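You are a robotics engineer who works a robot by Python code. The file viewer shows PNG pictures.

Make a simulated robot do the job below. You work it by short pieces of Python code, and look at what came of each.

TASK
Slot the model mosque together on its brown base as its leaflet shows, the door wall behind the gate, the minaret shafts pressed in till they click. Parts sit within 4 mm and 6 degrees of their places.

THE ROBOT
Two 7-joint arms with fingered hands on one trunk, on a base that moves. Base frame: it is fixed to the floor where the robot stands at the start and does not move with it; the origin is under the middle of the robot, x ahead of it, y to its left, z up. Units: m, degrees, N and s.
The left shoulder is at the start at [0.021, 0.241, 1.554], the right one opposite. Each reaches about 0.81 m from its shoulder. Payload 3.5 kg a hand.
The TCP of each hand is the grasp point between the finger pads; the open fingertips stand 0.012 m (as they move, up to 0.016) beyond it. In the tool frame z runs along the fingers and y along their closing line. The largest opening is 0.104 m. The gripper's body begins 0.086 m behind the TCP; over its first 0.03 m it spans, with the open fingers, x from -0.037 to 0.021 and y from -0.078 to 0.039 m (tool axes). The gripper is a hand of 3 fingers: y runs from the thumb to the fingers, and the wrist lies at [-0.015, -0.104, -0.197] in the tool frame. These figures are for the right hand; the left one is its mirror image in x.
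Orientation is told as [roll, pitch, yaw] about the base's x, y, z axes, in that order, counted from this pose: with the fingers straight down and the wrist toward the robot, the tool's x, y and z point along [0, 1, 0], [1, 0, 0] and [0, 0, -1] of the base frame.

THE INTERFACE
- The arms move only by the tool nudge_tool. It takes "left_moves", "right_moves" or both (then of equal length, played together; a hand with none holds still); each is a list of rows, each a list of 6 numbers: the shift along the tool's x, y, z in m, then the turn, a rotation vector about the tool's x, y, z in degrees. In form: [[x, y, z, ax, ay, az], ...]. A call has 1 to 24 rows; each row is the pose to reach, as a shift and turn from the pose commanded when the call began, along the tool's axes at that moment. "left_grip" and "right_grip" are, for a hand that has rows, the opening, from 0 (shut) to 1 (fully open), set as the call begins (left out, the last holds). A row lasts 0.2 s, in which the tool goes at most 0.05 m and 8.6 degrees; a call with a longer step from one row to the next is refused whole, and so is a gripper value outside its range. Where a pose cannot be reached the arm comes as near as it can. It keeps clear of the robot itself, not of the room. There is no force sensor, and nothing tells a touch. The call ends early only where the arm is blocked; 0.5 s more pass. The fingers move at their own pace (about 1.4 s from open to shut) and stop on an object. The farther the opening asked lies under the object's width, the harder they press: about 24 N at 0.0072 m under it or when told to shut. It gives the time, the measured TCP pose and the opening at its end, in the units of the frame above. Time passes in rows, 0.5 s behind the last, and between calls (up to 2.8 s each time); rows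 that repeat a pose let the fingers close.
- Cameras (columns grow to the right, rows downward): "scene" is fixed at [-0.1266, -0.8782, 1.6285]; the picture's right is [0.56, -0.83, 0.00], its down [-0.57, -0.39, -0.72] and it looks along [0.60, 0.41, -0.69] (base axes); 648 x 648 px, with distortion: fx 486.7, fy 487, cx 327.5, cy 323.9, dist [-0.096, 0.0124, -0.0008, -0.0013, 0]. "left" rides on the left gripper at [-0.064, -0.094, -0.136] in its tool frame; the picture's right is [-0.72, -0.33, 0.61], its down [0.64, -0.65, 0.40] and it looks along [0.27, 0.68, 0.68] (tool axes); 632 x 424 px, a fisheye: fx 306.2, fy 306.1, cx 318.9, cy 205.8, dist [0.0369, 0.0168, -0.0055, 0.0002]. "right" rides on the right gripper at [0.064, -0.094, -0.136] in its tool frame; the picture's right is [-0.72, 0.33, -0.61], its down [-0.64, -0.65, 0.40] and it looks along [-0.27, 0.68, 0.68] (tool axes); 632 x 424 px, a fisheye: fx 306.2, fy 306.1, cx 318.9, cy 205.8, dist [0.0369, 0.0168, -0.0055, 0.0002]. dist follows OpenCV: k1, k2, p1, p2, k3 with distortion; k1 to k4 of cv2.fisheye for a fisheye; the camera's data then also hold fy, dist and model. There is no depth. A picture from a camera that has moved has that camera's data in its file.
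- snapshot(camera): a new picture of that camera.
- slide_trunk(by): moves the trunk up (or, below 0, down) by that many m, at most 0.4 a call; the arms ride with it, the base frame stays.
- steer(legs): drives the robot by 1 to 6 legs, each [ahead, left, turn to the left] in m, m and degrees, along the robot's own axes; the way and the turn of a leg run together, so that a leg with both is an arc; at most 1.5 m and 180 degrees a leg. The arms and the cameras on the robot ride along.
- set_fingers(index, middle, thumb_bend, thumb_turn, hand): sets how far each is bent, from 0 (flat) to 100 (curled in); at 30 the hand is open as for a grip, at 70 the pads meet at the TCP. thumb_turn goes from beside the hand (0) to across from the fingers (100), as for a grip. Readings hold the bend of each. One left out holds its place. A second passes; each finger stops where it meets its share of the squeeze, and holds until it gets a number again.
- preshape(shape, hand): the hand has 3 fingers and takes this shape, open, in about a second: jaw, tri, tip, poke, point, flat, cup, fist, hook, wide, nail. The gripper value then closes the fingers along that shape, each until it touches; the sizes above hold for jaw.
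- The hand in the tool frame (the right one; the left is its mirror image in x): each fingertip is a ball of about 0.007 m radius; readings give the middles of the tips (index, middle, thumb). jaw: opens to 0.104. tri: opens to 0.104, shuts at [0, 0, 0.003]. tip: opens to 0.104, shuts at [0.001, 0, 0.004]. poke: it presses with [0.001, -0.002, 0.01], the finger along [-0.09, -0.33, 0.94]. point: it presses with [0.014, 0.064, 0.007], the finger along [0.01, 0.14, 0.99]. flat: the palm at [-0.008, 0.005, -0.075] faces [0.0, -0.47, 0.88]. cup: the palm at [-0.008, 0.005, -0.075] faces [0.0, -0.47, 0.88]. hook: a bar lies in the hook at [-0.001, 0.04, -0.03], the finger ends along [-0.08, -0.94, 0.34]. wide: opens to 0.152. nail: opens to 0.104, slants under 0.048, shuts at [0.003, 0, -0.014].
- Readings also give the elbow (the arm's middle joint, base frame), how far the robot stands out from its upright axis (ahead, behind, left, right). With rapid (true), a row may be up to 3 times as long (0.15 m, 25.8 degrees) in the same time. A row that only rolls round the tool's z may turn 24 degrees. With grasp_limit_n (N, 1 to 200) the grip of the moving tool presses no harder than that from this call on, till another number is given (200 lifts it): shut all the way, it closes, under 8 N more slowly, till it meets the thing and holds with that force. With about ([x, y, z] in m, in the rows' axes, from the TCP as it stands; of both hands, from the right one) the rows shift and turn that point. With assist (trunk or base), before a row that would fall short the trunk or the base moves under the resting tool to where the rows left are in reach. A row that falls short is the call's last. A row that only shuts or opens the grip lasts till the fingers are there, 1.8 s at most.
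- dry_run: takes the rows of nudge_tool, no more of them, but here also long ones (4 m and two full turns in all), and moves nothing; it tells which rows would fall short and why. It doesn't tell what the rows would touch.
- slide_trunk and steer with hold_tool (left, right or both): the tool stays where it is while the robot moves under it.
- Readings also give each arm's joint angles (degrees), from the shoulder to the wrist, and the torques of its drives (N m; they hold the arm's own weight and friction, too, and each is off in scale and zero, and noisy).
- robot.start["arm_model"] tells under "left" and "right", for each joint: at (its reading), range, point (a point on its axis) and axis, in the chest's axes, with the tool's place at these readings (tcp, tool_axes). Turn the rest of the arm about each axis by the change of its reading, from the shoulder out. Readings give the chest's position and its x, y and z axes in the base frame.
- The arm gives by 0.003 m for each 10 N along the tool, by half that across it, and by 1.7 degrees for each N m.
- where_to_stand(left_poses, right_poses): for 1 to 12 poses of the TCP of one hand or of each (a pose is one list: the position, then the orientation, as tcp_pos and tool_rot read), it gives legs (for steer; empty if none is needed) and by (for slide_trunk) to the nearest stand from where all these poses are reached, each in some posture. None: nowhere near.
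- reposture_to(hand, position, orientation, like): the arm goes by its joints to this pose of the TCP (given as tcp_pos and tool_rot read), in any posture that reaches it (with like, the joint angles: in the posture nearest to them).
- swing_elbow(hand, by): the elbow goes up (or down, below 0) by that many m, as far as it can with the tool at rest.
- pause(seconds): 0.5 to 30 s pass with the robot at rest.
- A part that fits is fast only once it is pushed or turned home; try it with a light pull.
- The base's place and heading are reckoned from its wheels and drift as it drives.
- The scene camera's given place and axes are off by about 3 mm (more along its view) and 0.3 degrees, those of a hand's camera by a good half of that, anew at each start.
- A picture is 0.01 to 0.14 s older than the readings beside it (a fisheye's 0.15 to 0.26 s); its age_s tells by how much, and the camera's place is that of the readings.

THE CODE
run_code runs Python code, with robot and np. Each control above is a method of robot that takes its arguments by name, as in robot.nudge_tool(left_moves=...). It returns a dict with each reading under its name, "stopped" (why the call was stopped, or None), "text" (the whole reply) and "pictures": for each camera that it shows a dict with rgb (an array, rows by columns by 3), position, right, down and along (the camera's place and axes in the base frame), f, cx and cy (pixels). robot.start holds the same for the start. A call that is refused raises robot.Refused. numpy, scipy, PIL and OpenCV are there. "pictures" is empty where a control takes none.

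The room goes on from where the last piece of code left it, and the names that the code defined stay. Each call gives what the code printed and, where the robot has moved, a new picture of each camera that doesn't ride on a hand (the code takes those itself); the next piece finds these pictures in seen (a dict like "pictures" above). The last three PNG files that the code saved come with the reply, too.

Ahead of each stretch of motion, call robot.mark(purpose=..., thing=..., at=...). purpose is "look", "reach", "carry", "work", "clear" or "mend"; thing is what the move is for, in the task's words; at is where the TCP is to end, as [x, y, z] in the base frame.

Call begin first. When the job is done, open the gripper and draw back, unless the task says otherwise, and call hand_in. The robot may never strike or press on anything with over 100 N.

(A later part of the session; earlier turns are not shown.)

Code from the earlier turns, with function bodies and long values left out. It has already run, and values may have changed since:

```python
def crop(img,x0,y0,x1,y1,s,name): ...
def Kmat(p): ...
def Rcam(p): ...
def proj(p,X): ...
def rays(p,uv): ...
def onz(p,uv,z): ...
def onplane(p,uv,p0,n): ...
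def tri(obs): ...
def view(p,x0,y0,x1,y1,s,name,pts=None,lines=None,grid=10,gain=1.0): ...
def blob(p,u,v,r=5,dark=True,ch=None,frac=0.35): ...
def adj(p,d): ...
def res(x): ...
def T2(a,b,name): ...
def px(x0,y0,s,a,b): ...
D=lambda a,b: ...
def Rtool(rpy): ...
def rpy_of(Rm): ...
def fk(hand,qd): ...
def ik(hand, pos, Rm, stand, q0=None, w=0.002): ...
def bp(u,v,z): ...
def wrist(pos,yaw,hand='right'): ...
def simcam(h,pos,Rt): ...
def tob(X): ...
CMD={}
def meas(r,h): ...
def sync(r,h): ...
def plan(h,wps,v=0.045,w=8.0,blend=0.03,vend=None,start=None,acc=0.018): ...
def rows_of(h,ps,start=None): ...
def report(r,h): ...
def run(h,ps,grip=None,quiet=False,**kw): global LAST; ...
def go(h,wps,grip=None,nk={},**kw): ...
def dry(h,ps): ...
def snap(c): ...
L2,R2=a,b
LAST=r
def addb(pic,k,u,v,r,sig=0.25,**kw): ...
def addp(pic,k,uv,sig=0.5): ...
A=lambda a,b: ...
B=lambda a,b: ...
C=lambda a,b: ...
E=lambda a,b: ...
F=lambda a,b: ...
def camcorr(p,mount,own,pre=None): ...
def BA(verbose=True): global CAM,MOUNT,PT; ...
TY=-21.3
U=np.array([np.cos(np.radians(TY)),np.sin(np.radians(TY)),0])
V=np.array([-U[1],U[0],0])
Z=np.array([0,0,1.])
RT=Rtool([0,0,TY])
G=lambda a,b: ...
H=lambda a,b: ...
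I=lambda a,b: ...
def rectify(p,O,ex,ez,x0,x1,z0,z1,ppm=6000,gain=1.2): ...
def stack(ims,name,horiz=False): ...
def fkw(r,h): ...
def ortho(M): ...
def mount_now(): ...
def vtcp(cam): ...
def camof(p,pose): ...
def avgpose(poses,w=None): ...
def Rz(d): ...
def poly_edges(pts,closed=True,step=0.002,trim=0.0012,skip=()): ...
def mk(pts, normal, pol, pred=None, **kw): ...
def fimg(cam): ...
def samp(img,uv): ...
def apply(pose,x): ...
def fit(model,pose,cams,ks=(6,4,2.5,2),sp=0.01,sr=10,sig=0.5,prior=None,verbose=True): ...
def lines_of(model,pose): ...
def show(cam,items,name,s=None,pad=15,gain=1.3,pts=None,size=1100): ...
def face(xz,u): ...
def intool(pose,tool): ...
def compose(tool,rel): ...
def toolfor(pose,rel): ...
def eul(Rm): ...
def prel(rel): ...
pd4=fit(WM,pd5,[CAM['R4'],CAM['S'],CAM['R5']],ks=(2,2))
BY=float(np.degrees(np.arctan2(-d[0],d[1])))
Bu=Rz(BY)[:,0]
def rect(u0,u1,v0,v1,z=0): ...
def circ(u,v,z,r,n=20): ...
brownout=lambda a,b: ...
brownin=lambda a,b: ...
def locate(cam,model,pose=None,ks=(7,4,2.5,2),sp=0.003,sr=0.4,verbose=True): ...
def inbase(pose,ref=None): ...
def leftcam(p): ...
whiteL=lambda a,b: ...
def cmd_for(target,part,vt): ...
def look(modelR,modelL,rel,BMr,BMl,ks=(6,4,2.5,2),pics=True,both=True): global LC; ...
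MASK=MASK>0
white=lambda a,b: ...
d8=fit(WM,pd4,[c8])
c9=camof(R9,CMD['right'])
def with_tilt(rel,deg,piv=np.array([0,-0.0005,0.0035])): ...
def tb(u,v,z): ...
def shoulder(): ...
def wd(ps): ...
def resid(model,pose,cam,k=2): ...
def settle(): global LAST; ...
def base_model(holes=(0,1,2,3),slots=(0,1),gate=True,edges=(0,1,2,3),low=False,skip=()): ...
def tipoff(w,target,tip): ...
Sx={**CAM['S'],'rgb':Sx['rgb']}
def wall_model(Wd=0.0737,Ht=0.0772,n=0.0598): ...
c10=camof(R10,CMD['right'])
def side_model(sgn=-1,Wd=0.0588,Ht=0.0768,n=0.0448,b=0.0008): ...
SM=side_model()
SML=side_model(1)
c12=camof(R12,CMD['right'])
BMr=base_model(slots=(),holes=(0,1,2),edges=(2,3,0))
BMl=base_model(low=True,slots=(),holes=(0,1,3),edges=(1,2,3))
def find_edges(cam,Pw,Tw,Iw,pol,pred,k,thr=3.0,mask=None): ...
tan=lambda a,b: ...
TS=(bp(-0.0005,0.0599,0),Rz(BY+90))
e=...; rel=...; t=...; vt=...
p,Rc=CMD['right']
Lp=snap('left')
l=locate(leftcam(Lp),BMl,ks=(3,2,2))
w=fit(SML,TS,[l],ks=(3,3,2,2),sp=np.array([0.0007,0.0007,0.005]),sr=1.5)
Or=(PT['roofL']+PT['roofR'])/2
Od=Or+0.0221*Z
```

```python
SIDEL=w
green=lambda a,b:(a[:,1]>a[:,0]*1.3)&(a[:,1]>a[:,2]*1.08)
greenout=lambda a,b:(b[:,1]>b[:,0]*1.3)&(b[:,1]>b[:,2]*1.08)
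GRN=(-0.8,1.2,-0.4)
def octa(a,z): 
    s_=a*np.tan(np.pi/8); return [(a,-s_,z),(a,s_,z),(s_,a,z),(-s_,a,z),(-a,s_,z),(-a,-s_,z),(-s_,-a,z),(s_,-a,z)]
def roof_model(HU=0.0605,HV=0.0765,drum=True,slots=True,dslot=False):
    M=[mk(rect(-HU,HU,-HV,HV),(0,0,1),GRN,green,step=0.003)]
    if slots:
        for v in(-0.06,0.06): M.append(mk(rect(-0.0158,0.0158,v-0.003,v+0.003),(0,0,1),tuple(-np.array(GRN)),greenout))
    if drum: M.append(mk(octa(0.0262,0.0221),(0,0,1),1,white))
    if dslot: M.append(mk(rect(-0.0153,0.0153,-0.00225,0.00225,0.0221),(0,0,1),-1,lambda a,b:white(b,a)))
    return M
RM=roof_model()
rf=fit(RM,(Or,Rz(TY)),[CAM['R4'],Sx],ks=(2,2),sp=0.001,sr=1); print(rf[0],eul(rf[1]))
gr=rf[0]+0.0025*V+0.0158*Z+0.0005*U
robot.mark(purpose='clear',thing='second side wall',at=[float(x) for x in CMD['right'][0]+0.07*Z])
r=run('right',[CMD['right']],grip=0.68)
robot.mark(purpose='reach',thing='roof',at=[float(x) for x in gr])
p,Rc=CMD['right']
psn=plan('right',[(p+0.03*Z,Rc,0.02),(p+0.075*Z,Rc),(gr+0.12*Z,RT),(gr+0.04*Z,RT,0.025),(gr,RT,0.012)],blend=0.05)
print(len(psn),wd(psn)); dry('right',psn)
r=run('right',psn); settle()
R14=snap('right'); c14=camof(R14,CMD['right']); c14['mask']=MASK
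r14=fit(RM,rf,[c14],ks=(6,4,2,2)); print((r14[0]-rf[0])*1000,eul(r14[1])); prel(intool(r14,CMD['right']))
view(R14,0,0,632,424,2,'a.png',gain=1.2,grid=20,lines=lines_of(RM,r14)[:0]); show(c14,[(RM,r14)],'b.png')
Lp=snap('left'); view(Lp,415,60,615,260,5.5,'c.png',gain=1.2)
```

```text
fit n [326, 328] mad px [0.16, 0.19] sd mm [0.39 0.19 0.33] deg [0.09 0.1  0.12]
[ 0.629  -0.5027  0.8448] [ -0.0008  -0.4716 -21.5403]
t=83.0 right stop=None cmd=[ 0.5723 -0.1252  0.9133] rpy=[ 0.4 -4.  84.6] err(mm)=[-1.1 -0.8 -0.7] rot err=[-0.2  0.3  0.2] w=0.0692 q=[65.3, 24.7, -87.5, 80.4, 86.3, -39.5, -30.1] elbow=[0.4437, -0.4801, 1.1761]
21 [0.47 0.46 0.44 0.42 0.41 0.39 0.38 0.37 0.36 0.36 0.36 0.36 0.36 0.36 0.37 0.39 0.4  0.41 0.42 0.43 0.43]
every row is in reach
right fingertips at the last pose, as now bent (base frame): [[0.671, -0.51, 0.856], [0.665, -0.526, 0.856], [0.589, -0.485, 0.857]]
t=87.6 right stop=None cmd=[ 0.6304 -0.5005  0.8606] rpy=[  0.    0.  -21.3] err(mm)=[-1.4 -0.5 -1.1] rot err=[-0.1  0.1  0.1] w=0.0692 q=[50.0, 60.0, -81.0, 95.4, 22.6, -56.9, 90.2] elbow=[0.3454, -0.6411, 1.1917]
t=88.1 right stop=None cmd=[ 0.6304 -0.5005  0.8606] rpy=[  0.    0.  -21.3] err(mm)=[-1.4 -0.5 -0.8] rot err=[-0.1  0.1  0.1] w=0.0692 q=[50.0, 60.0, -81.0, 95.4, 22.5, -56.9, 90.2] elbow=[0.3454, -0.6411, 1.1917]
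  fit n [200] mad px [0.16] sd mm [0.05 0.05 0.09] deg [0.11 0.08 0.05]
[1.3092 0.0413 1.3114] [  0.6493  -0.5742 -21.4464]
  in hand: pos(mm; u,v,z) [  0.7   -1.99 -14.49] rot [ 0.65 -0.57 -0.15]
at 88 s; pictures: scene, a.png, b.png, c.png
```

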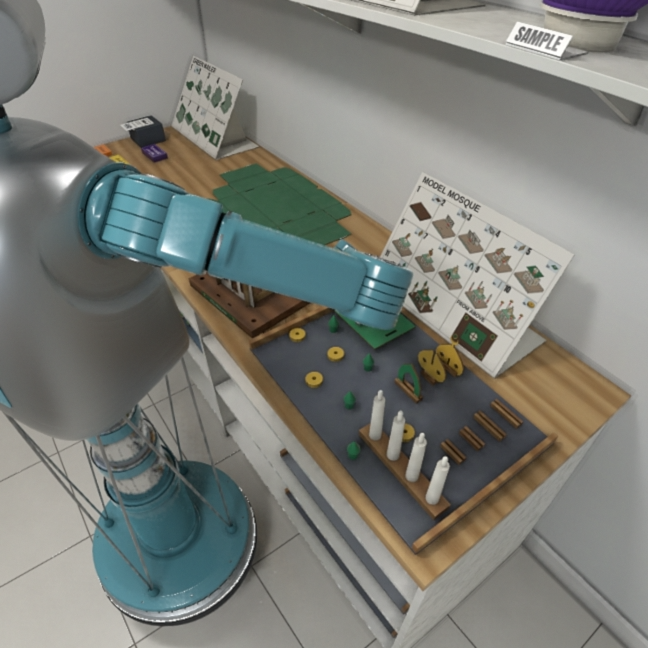

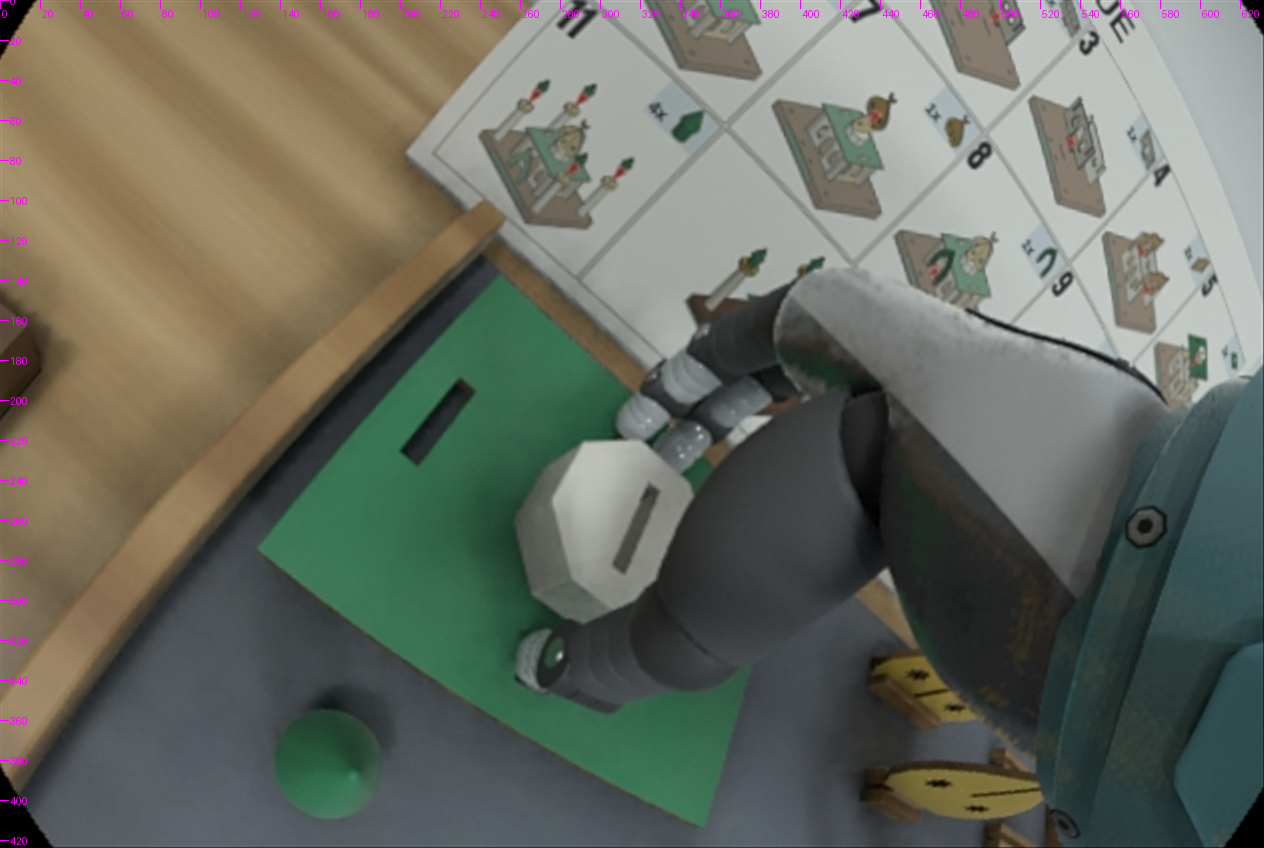

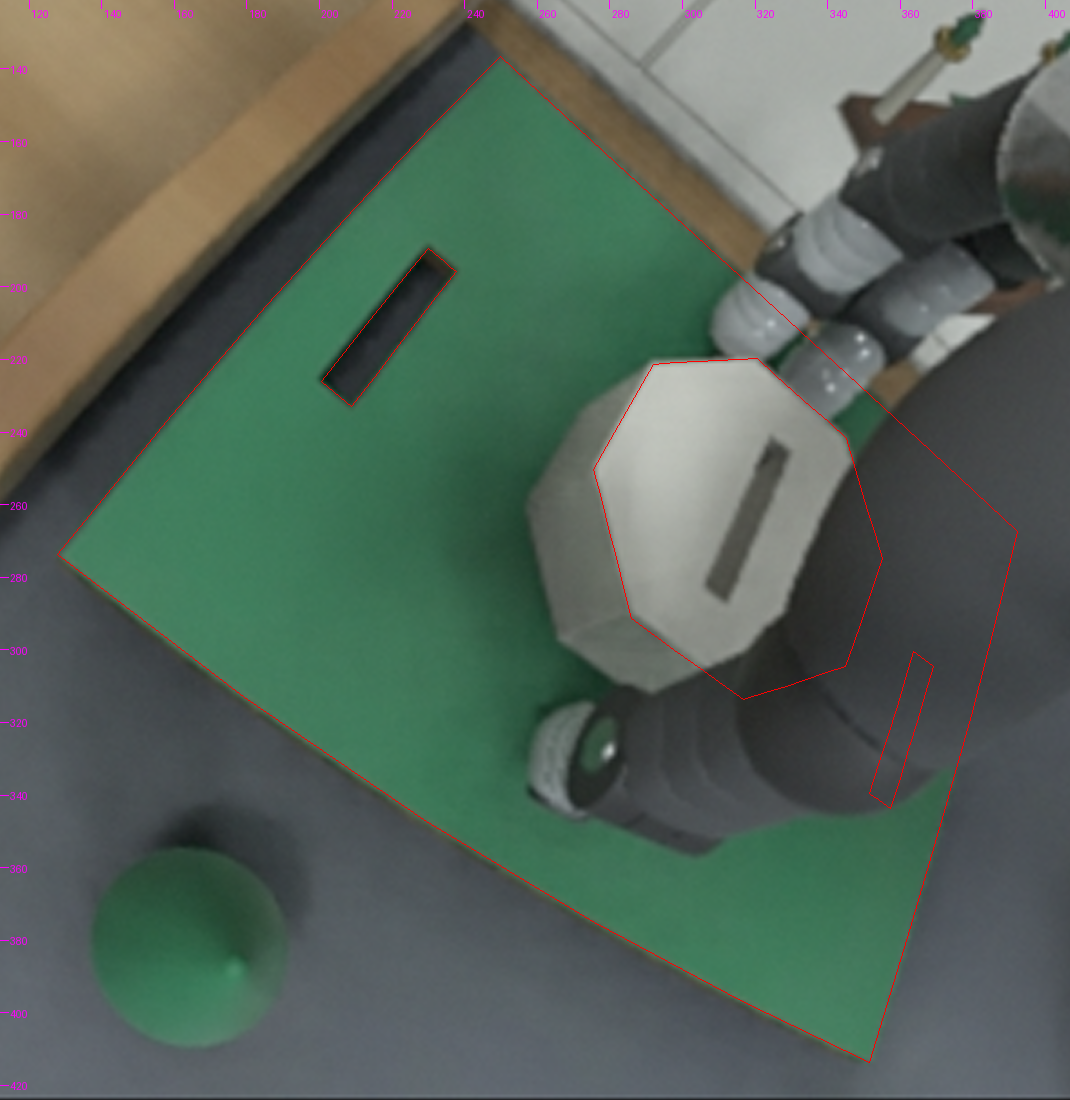

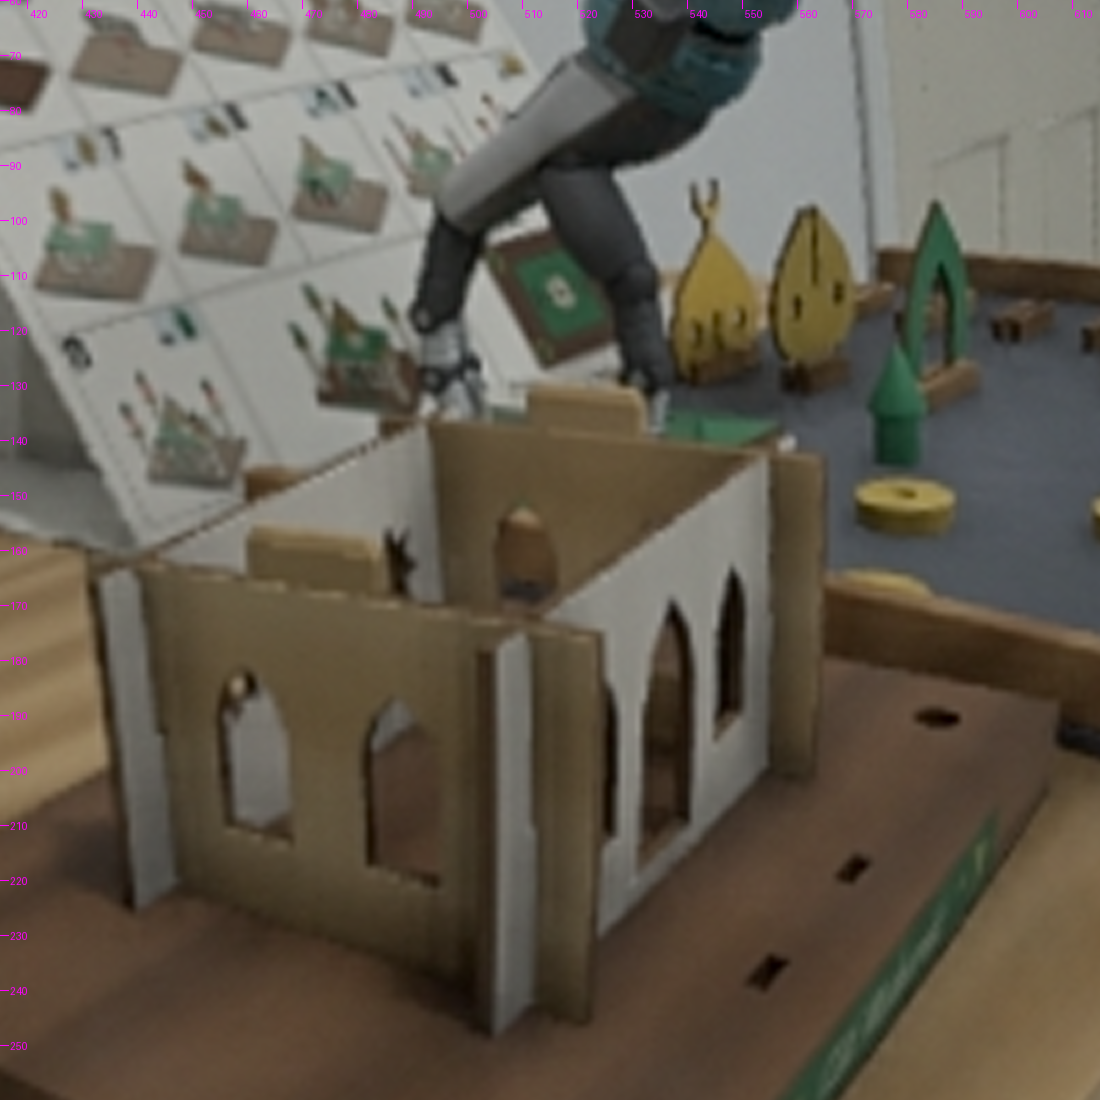

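```python
l=locate(leftcam(Lp),BMl,ks=(3,2,2)); LC=l
stack([rectify(l,bp(0,0.0617,0),-Bu,Z,-0.07,0.07,0.06,0.10,ppm=8000),rectify(l,bp(0,-0.0582,0),-Bu,Z,-0.07,0.07,0.06,0.10,ppm=8000)],'c.png')
r=run('right',[CMD['right']],grip=0,grasp_limit_n=14); settle(); print(LAST['right_fingertips'])
R15=snap('right'); c15=camof(R15,CMD['right']); c15['mask']=MASK
r15=fit(RM,r14,[c15]); rel=intool(r15,CMD['right']); prel(rel)
OFF=np.array([-0.001,0.001,-0.0012])
TR=(bp(0,0,0.0807),Rz(BY))
tp,tR=toolfor((TR[0]+0.024*Z,TR[1]),rel); tp=tp-OFF; print(tp,rpy_of(tR))
p0=CMD['right'][0]
psn=plan('right',[(p0+0.04*Z,RT,0.015),(p0+0.125*Z-0.015*U,RT),(np.r_[tp[:2],0.988],tR),(tp,tR,0.012)],blend=0.04)
print(len(psn),wd(psn)); dry('right',psn)
robot.mark(purpose='carry',thing='roof',at=[float(x) for x in tp-0.024*Z])
if 0.045<LAST['right_width']<0.056:
    r=run('right',psn); settle()
    Rp=snap('right'); Lp=snap('left')
    view(Rp,0,0,632,424,2,'a.png',gain=1.2,grid=20); view(Lp,400,40,632,300,4.5,'b.png',gain=1.2,grid=20)
```

```text
fit n [166] mad px [0.11] sd mm [0.17 0.39 0.22] deg [0.08 0.07 0.06]
   model seen off by [0.19 0.15 0.02] [0.   0.01 0.02]
t=89.8 right stop=None cmd=[ 0.6304 -0.5005  0.8606] rpy=[  0.    0.  -21.3] err(mm)=[-1.3 -0.6 -0.8] rot err=[-0.1  0.1  0.1] w=0.046 q=[50.0, 60.0, -81.0, 95.4, 22.5, -56.9, 90.2] elbow=[0.3454, -0.6411, 1.1917]
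t=90.3 right stop=None cmd=[ 0.6304 -0.5005  0.8606] rpy=[  0.    0.  -21.3] err(mm)=[-1.2 -0.7 -0.6] rot err=[-0.1  0.   0.1] w=0.0449 q=[50.0, 60.0, -81.0, 95.5, 22.4, -57.0, 90.3] elbow=[0.3454, -0.6411, 1.1917]
[[0.0064, 0.029, 0.0044], [-0.0106, 0.0289, 0.0036], [-0.0007, -0.0329, 0.0032]]
  fit n [201] mad px [0.18] sd mm [0.05 0.05 0.09] deg [0.11 0.08 0.05]
  in hand: pos(mm; u,v,z) [ -2.17  -2.04 -14.82] rot [ 0.63 -0.59 -0.51]
[ 0.5648 -0.1804  0.9657] [ -0.6293   0.5977 -11.9722]
14 [0.43 0.42 0.4  0.38 0.36 0.35 0.34 0.34 0.35 0.36 0.37 0.39 0.4  0.4 ]
every row is in reach
right fingertips at the last pose, as now bent (base frame): [[0.592, -0.181, 0.96], [0.589, -0.197, 0.96], [0.531, -0.174, 0.962]]
at 90 s; pictures: scene, c.png
```

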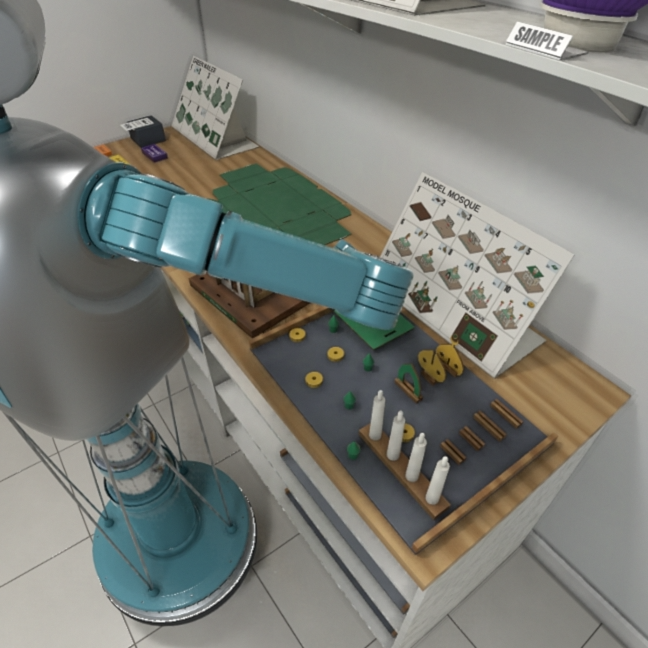

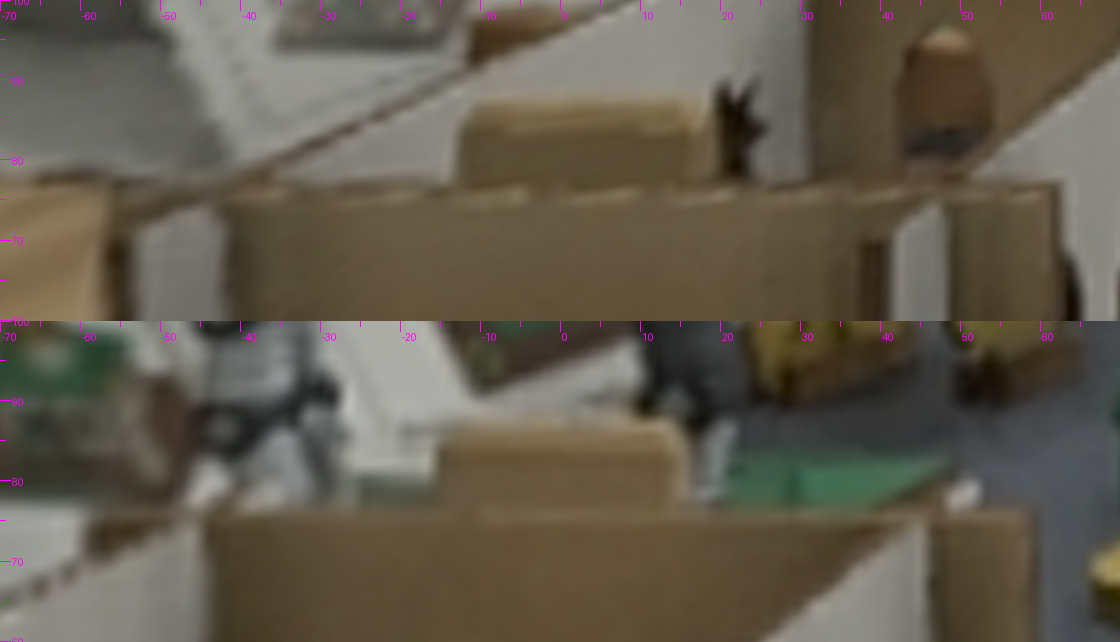

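```python
TR=(bp(-0.001,0,0.0803),Rz(BY+1.2))
tp,tR=toolfor((TR[0]+0.024*Z,TR[1]),rel); tp=tp-OFF
psn=plan('right',[(p0+0.04*Z,RT,0.015),(p0+0.125*Z-0.015*U,RT),(np.r_[tp[:2],0.988],tR),(tp,tR,0.012)],blend=0.04)
r=run('right',psn); settle(); print(LAST['right_fingertips'])
Rp=snap('right'); Lp=snap('left')
view(Rp,0,0,632,424,2,'a.png',gain=1.2,grid=20); view(Lp,400,40,632,300,4.5,'b.png',gain=1.2,grid=20)
```

```text
t=93.5 right stop=None cmd=[ 0.5638 -0.1801  0.9653] rpy=[ -0.6   0.6 -10.8] err(mm)=[-3.3  0.2 -1.2] rot err=[-0.1  0.1  0.3] w=0.0441 q=[62.7, 19.8, -83.8, 105.8, 25.2, -100.2, 97.6] elbow=[0.4425, -0.4534, 1.1641]
t=94.0 right stop=None cmd=[ 0.5638 -0.1801  0.9653] rpy=[ -0.6   0.6 -10.8] err(mm)=[-3.2  0.1 -0.9] rot err=[-0.1  0.1  0.3] w=0.0441 q=[62.7, 19.8, -83.8, 105.8, 25.2, -100.1, 97.6] elbow=[0.4425, -0.4534, 1.1641]
[[0.0057, 0.0282, 0.0041], [-0.01, 0.0293, 0.0043], [0.0008, -0.0324, 0.0029]]
at 94 s; pictures: scene, a.png, b.png
```

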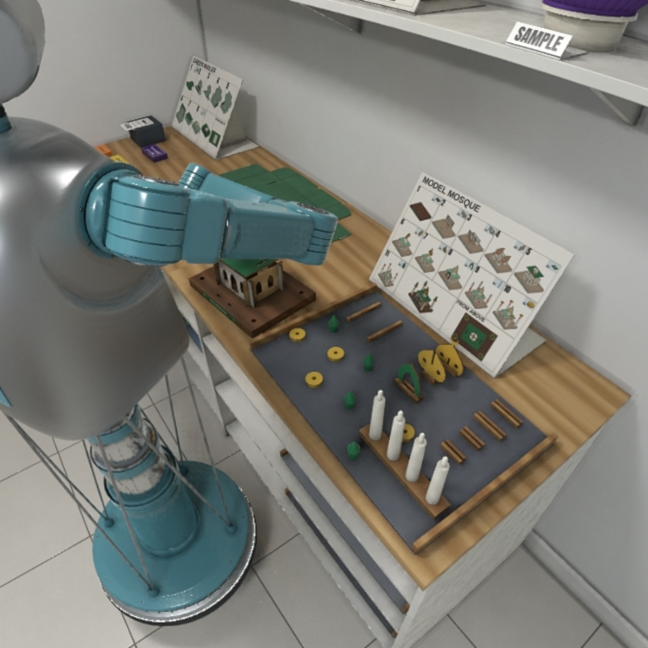

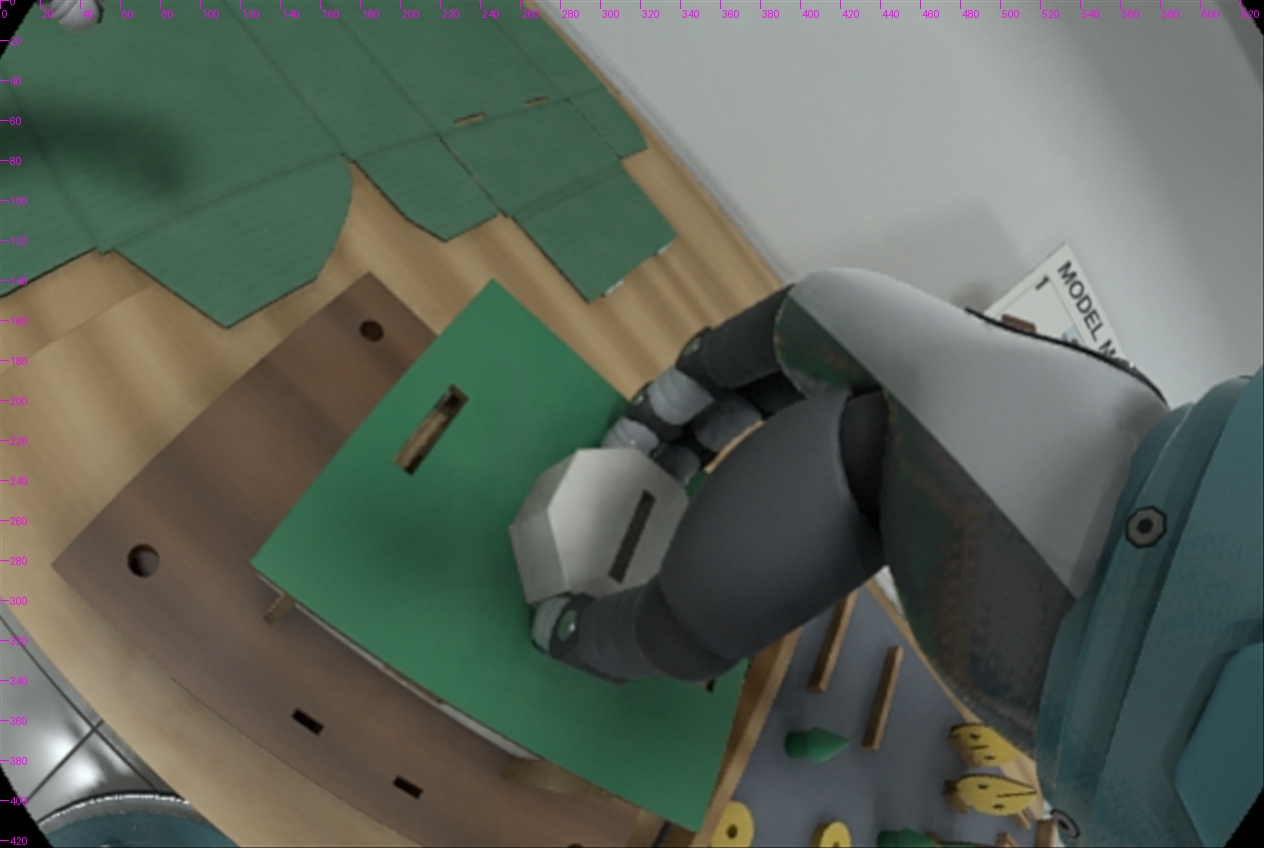

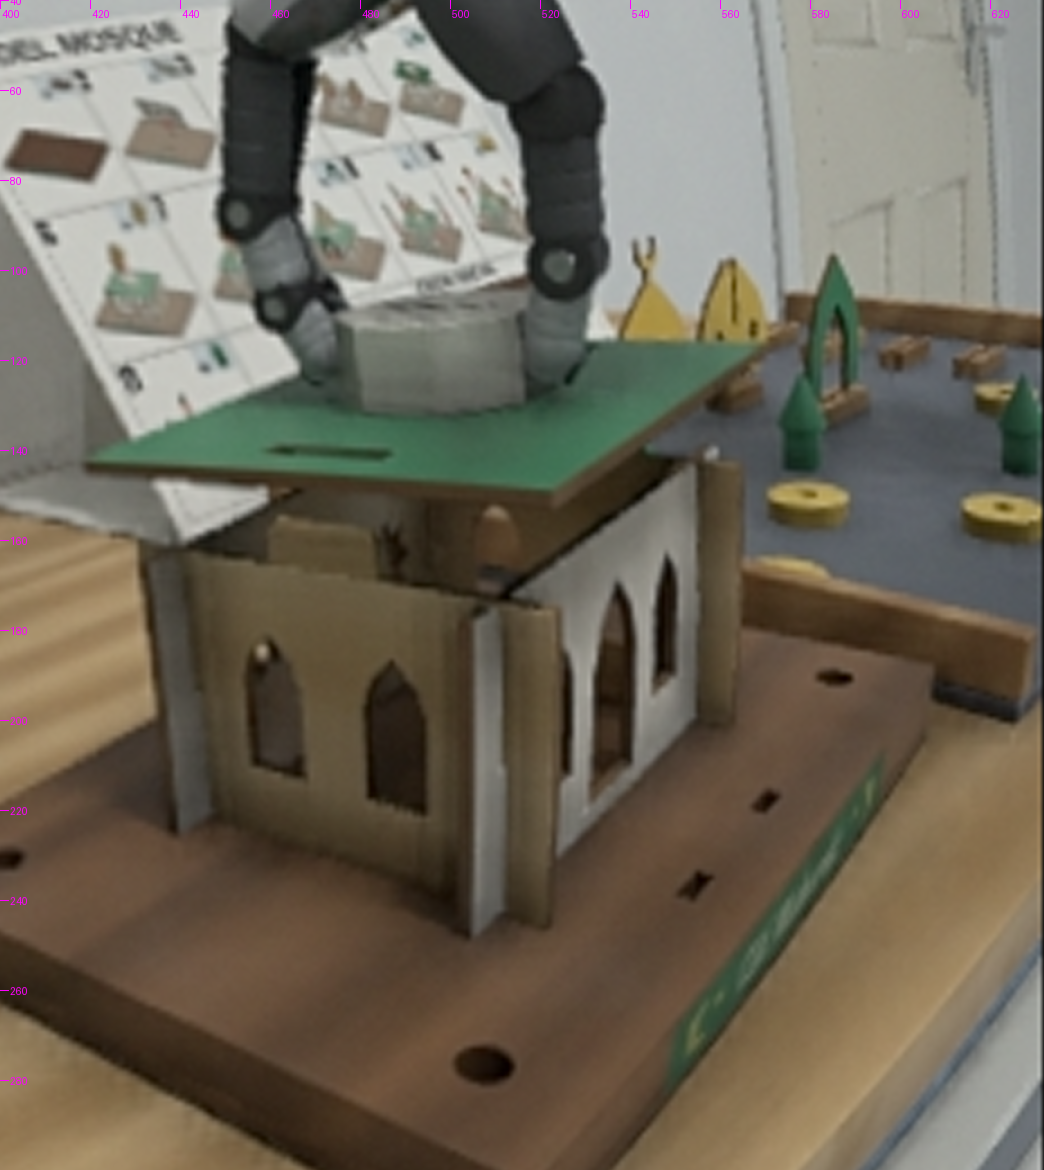

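```python
BMr=base_model(slots=(),holes=(0,3),edges=(1,2)); BMl=base_model(low=True,slots=(),holes=(0,1,3),edges=(1,2,3))
RMl=roof_model(drum=False,slots=False)
c,l,vt,w=look(RM,RMl,rel,BMr,BMl,ks=(7,4,2,2))
print('roof vs target',inbase(w,TR))
tabs=[np.array([bp(-0.0025+a,0.06+b,0.087) for a,b in[(-0.014,-0.001),(0.014,-0.001),(0.014,0.001),(-0.014,0.001),(-0.014,-0.001)]])]
view(c,185,180,245,250,14,'c.png',lines=tabs,gain=1.5)
```

```text
fit n [108] mad px [0.11] sd mm [0.11 0.1  0.55] deg [0.33 0.14 0.05]
   model seen off by [1.86 0.85 0.15] [ 0.44 -0.1  -0.25]
  fit n [166] mad px [0.12] sd mm [0.17 0.39 0.22] deg [0.08 0.07 0.06]
   model seen off by [-0.03 -0.04 -0.05] [-0.01 -0.    0.  ]
tool err [-2.65  1.07 -1.36] [-0.44  0.1   0.25]
  fit n [200] mad px [0.18] sd mm [0.05 0.04 0.1 ] deg [0.11 0.1  0.05]
part (right cam) (array([ -2.55,  -0.3 , 103.63]), array([0.11, 0.13, 2.56]))
  fit n [200, 120] mad px [0.24, 0.12] sd mm [0.04 0.04 0.06] deg [0.05 0.06 0.04]
part (both) (array([ -2.65,  -0.26, 103.75]), array([0.35, 0.57, 2.6 ]))
  in hand: pos(mm; u,v,z) [ -2.2   -1.87 -15.22] rot [ 1.43 -0.06  0.64]
roof vs target (array([-1.66, -0.22, 23.45]), array([0.35, 0.57, 1.4 ]))
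at 94 s; pictures: a.png, b.png, c.png
```

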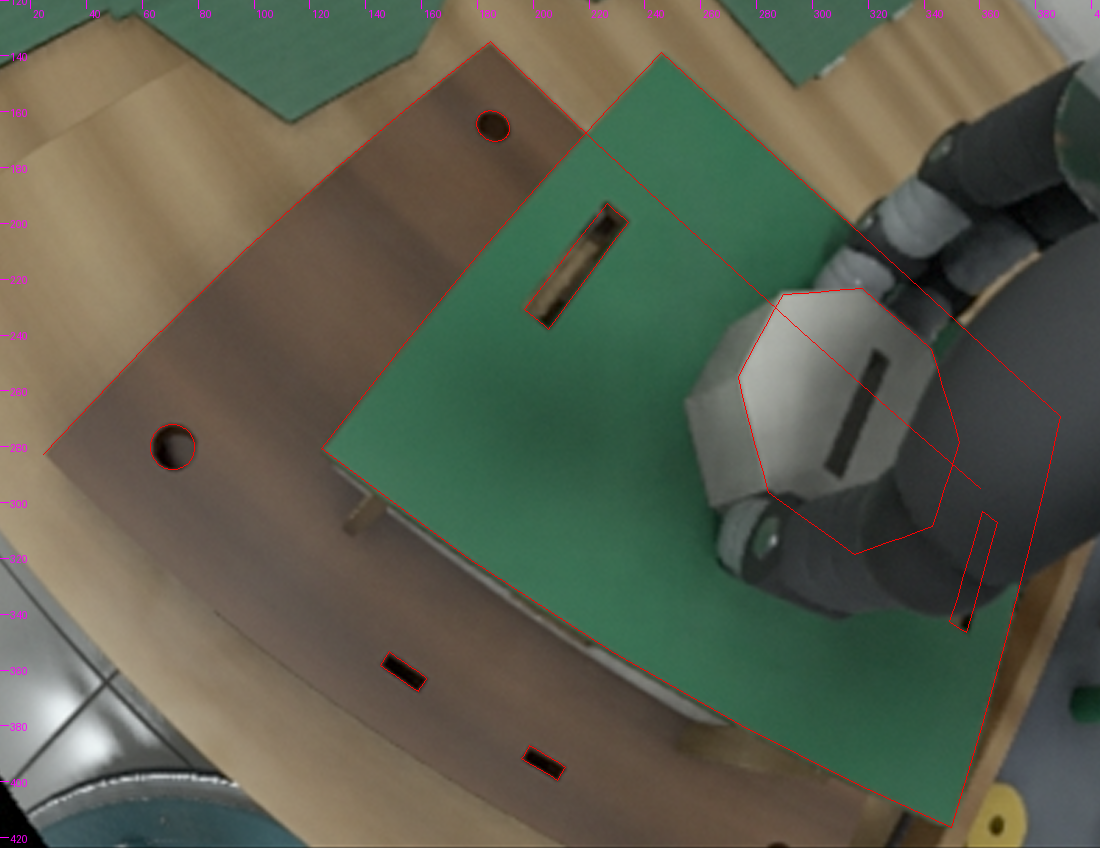

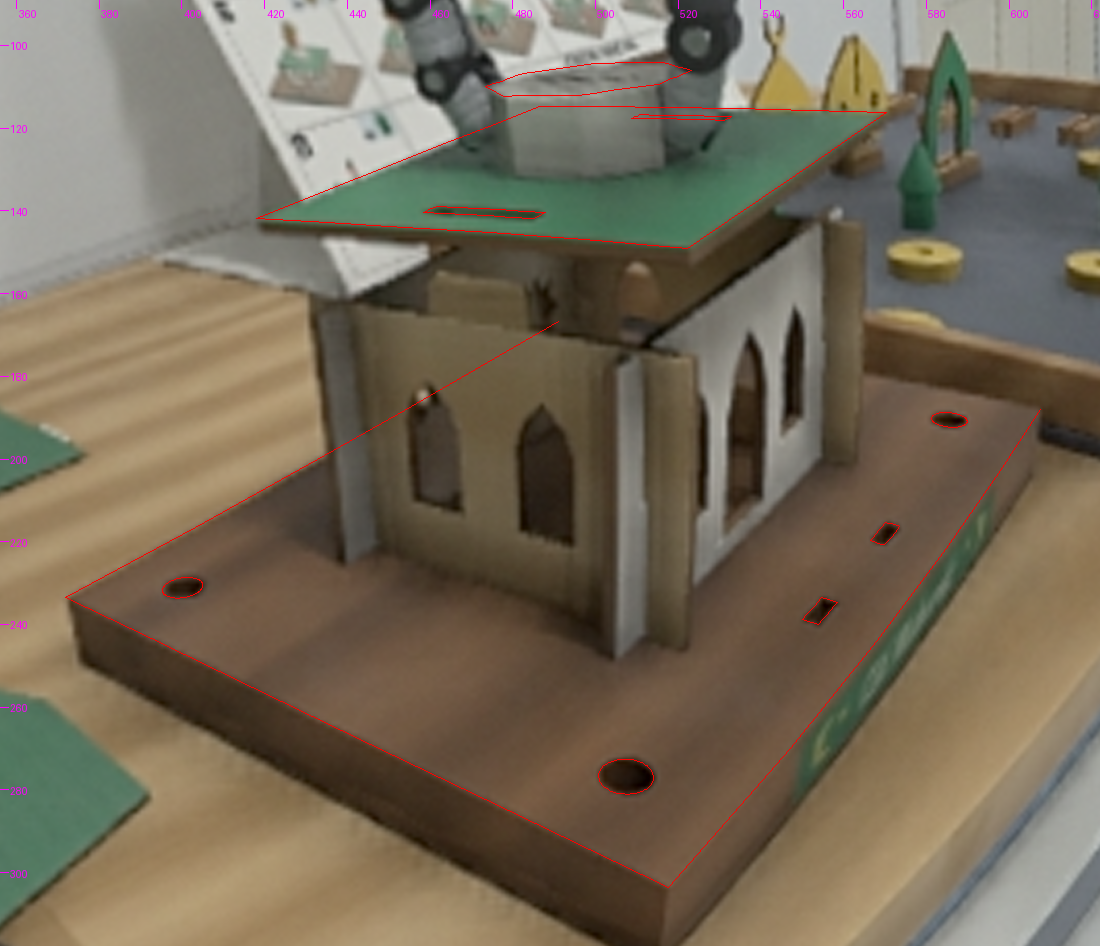

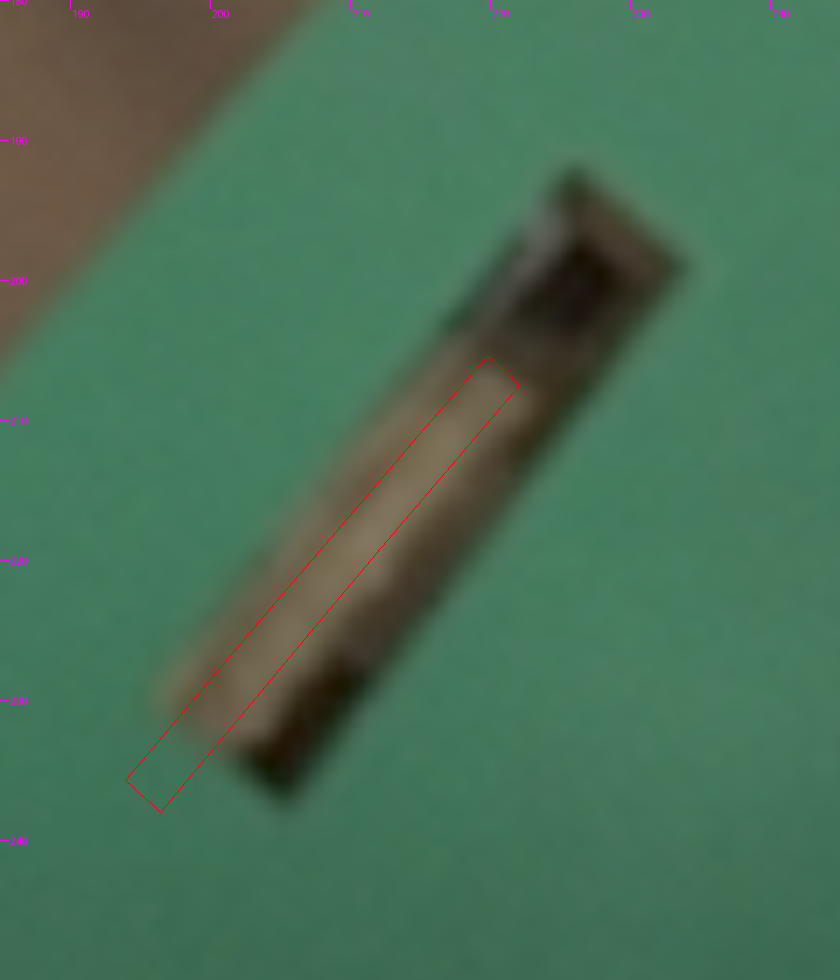

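```python
TR=(bp(-0.001,-0.0003,0.0803),Rz(BY+1.1))
OFF=vt[0]-CMD['right'][0]; rel=intool(w,vt)
t=cmd_for((TR[0]+0.013*Z,TR[1]),w,vt)
robot.mark(purpose='work',thing='roof onto the tabs',at=[float(x) for x in t[0]-0.013*Z])
r=go('right',[(t[0],t[1],0.005),(t[0]-0.008*Z,t[1],0.003)],v=0.005,w=2,vend=0.002,blend=0.001); settle()
c,l,vt,w=look(RM,RMl,rel,BMr,BMl,ks=(5,3,2),pics=False); e=inbase(w,TR); print(e)
if e[0][2]<6.3 and np.abs(e[1][:2]).max()<1.5:
    OFF=vt[0]-CMD['right'][0]; rel=intool(w,vt); p,Rc=CMD['right']
    r=go('right',[(p-(e[0][2]/1000+0.001)*Z,Rc)],v=0.003,vend=0.002); settle()
    c,l,vt,w=look(RM,RMl,rel,BMr,BMl,ks=(5,3,2),pics=False); e=inbase(w,TR); print(e)
view(l,410,90,580,260,6.5,'a.png',gain=1.2); show(c,[(RM,w)],'b.png')
```

```text
t=95.2 right stop=None cmd=[ 0.5653 -0.1805  0.9469] rpy=[ -1.    0.  -12.3] err(mm)=[-1.8 -0.5 -0.2] rot err=[-0.2  0.2  0.5] w=0.0445 q=[61.1, 18.8, -85.0, 102.9, 22.9, -99.1, 98.6] elbow=[0.4372, -0.4472, 1.1534]
t=95.7 right stop=None cmd=[ 0.5653 -0.1805  0.9469] rpy=[ -1.    0.  -12.3] err(mm)=[-1.8 -0.2 -0.1] rot err=[-0.1  0.1  0.5] w=0.0445 q=[61.1, 18.8, -85.0, 103.0, 22.9, -99.1, 98.6] elbow=[0.4372, -0.4472, 1.1534]
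  fit n [109] mad px [0.11] sd mm [0.1  0.09 0.49] deg [0.31 0.12 0.05]
   model seen off by [-0.3   1.17 -0.08] [ 0.53 -0.17 -0.43]
  fit n [163] mad px [0.11] sd mm [0.17 0.39 0.22] deg [0.08 0.07 0.06]
   model seen off by [0.02 0.03 0.01] [ 0.02  0.02 -0.01]
tool err [-2.07  0.85 -1.3 ] [-0.53  0.17  0.43]
  fit n [202] mad px [0.18] sd mm [0.05 0.04 0.09] deg [0.11 0.09 0.05]
part (right cam) (array([-0.41,  0.22, 85.24]), array([-0.46, -0.59, -0.13]))
  fit n [202, 127] mad px [0.24, 0.13] sd mm [0.04 0.04 0.06] deg [0.05 0.06 0.04]
part (both) (array([-0.54,  0.27, 85.42]), array([-0.24, -0.13, -0.1 ]))
  in hand: pos(mm; u,v,z) [ -2.34  -1.18 -15.15] rot [ 1.29 -0.18 -0.74]
(array([0.47, 0.56, 5.12]), array([-0.24, -0.13, -1.2 ]))
t=96.8 right stop=None cmd=[ 0.5653 -0.1805  0.9408] rpy=[ -1.    0.  -12.3] err(mm)=[-1.9  0.3 -0.7] rot err=[-0.1  0.1  0.4] w=0.0444 q=[60.6, 18.7, -85.3, 102.1, 22.3, -98.3, 98.7] elbow=[0.4352, -0.4516, 1.1516]
t=97.3 right stop=None cmd=[ 0.5653 -0.1805  0.9408] rpy=[ -1.    0.  -12.3] err(mm)=[-1.6  0.3 -0.7] rot err=[-0.1  0.2 -0. ] w=0.0444 q=[60.6, 18.6, -85.2, 101.9, 22.2, -98.5, 98.9] elbow=[0.4363, -0.4491, 1.1505]
  fit n [109] mad px [0.1] sd mm [0.09 0.09 0.47] deg [0.3  0.12 0.05]
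   model seen off by [-0.96  0.71 -0.07] [ 0.44 -0.06  0.03]
  fit n [162] mad px [0.11] sd mm [0.17 0.39 0.22] deg [0.08 0.07 0.06]
   model seen off by [ 0.06 -0.04 -0.03] [0. 0. 0.]
tool err [-1.01  0.86 -1.24] [-0.44  0.06 -0.03]
  fit n [194] mad px [0.13] sd mm [0.05 0.04 0.1 ] deg [0.11 0.1  0.05]
part (right cam) (array([ 0.71, -0.03, 79.25]), array([-0.02, -0.71,  0.67]))
  fit n [195, 128] mad px [0.27, 0.14] sd mm [0.04 0.04 0.06] deg [0.06 0.06 0.04]
part (both) (array([ 0.54,  0.05, 79.59]), array([ 0.15, -0.2 ,  0.68]))
  in hand: pos(mm; u,v,z) [ -2.31  -1.7  -14.94] rot [ 1.57 -0.19  0.5 ]
(array([ 1.54,  0.32, -0.71]), array([ 0.15, -0.2 , -0.42]))
at 97 s; pictures: scene, a.png, b.png
```

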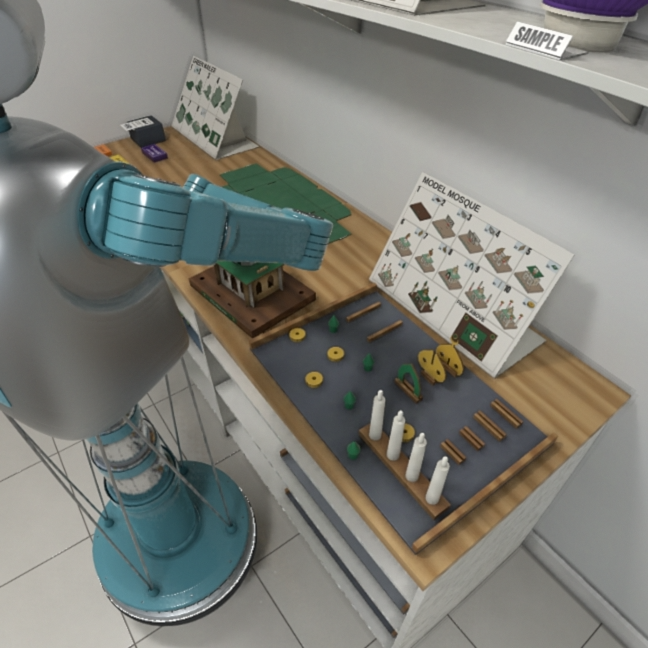

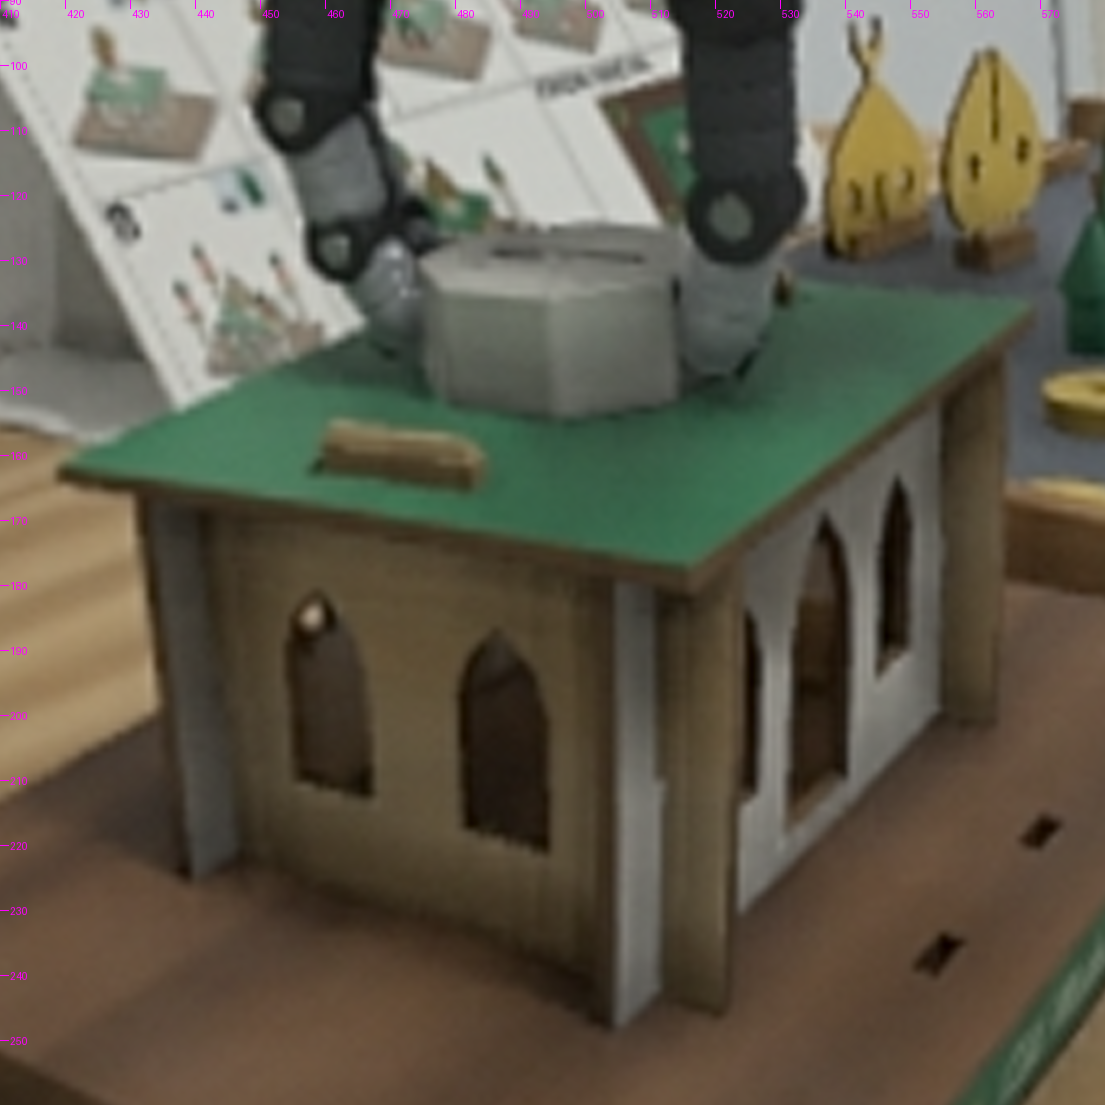

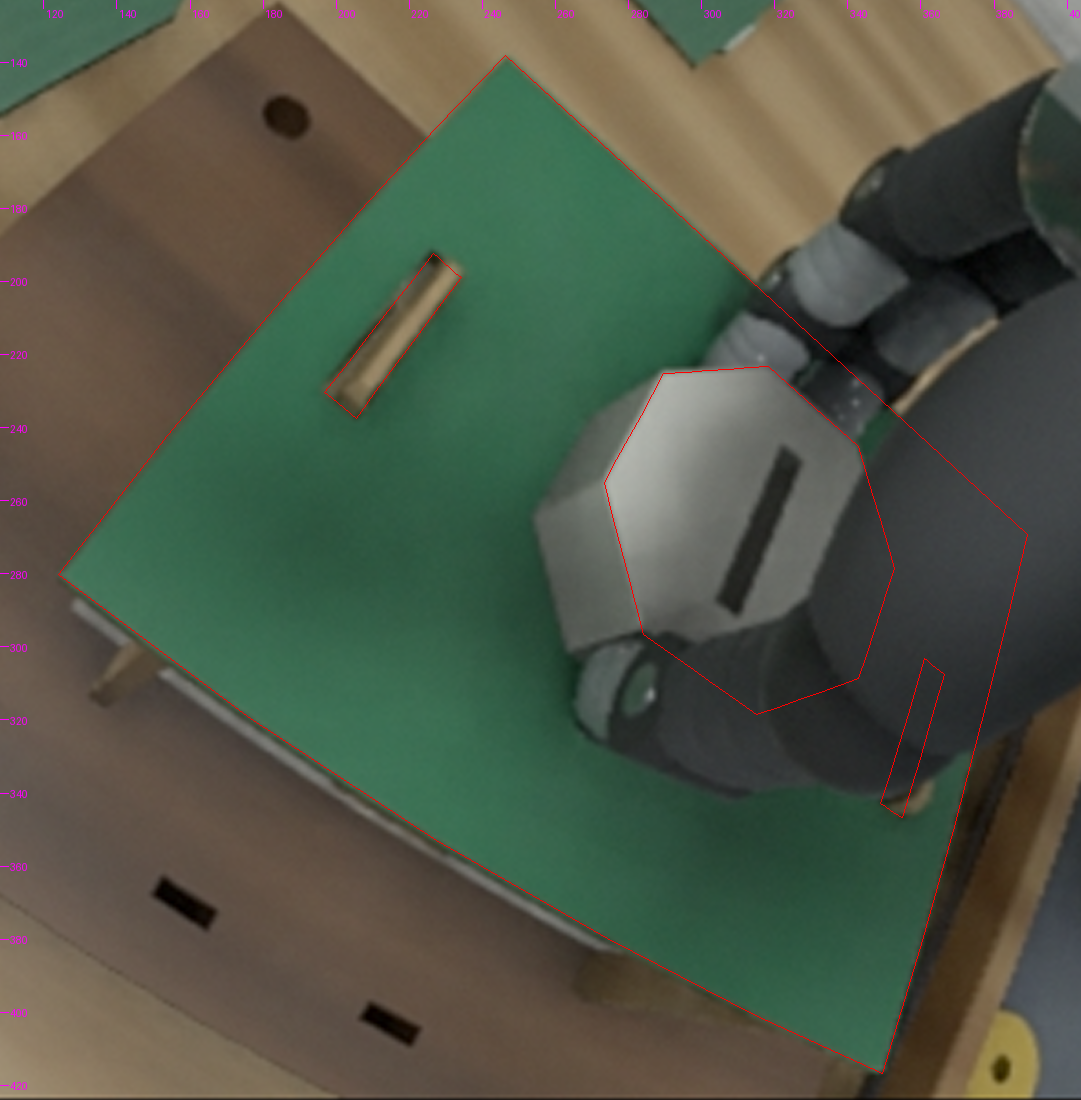

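```python
ROOF=w
# cameras of the earlier tray pictures, tied to the side walls they saw
def tie(cam,seen_pose,true_pose):
    q=dict(cam); q['position']=cam['position']+(true_pose[0]-seen_pose[0]); return q
c9t=tie(c9,d8,pd4); 
cA=(PT['dAL']+PT['dAR'])/2; cB=(PT['dBL']+PT['dBR'])/2; print(cA@U,cA@V,cA[2],cB@U,cB@V,cB[2],PT['gateT']@U,PT['gateT']@V)
ims=[rectify(cm,tb(cA@U,cA@V,0.828),-V,Z,-0.045,0.045,-0.005,0.10,ppm=4500) for cm in(CAM['R4'],CAM['R5'],c10)]
stack(ims,'a.png',True)
ims=[rectify(cm,tb(cB@U,cB@V,0.828),-V,Z,-0.045,0.045,-0.005,0.11,ppm=4500) for cm in(CAM['R5'],c10,c12)]
stack(ims,'b.png',True)
ims=[rectify(cm,tb(PT['gateT']@U,PT['gateT']@V,0.828),-V,Z,-0.045,0.045,-0.005,0.10,ppm=4500) for cm in(CAM['R4'],CAM['R5'],c9)]
stack(ims,'c.png',True)
```

```text
0.7566804837344315 -0.44009437956071645 0.8690537808482345 0.8114167533603199 -0.44016854446908993 0.853043498665363 0.6931750438192343 -0.440648454254729
at 97 s; pictures: a.png, b.png, c.png
```

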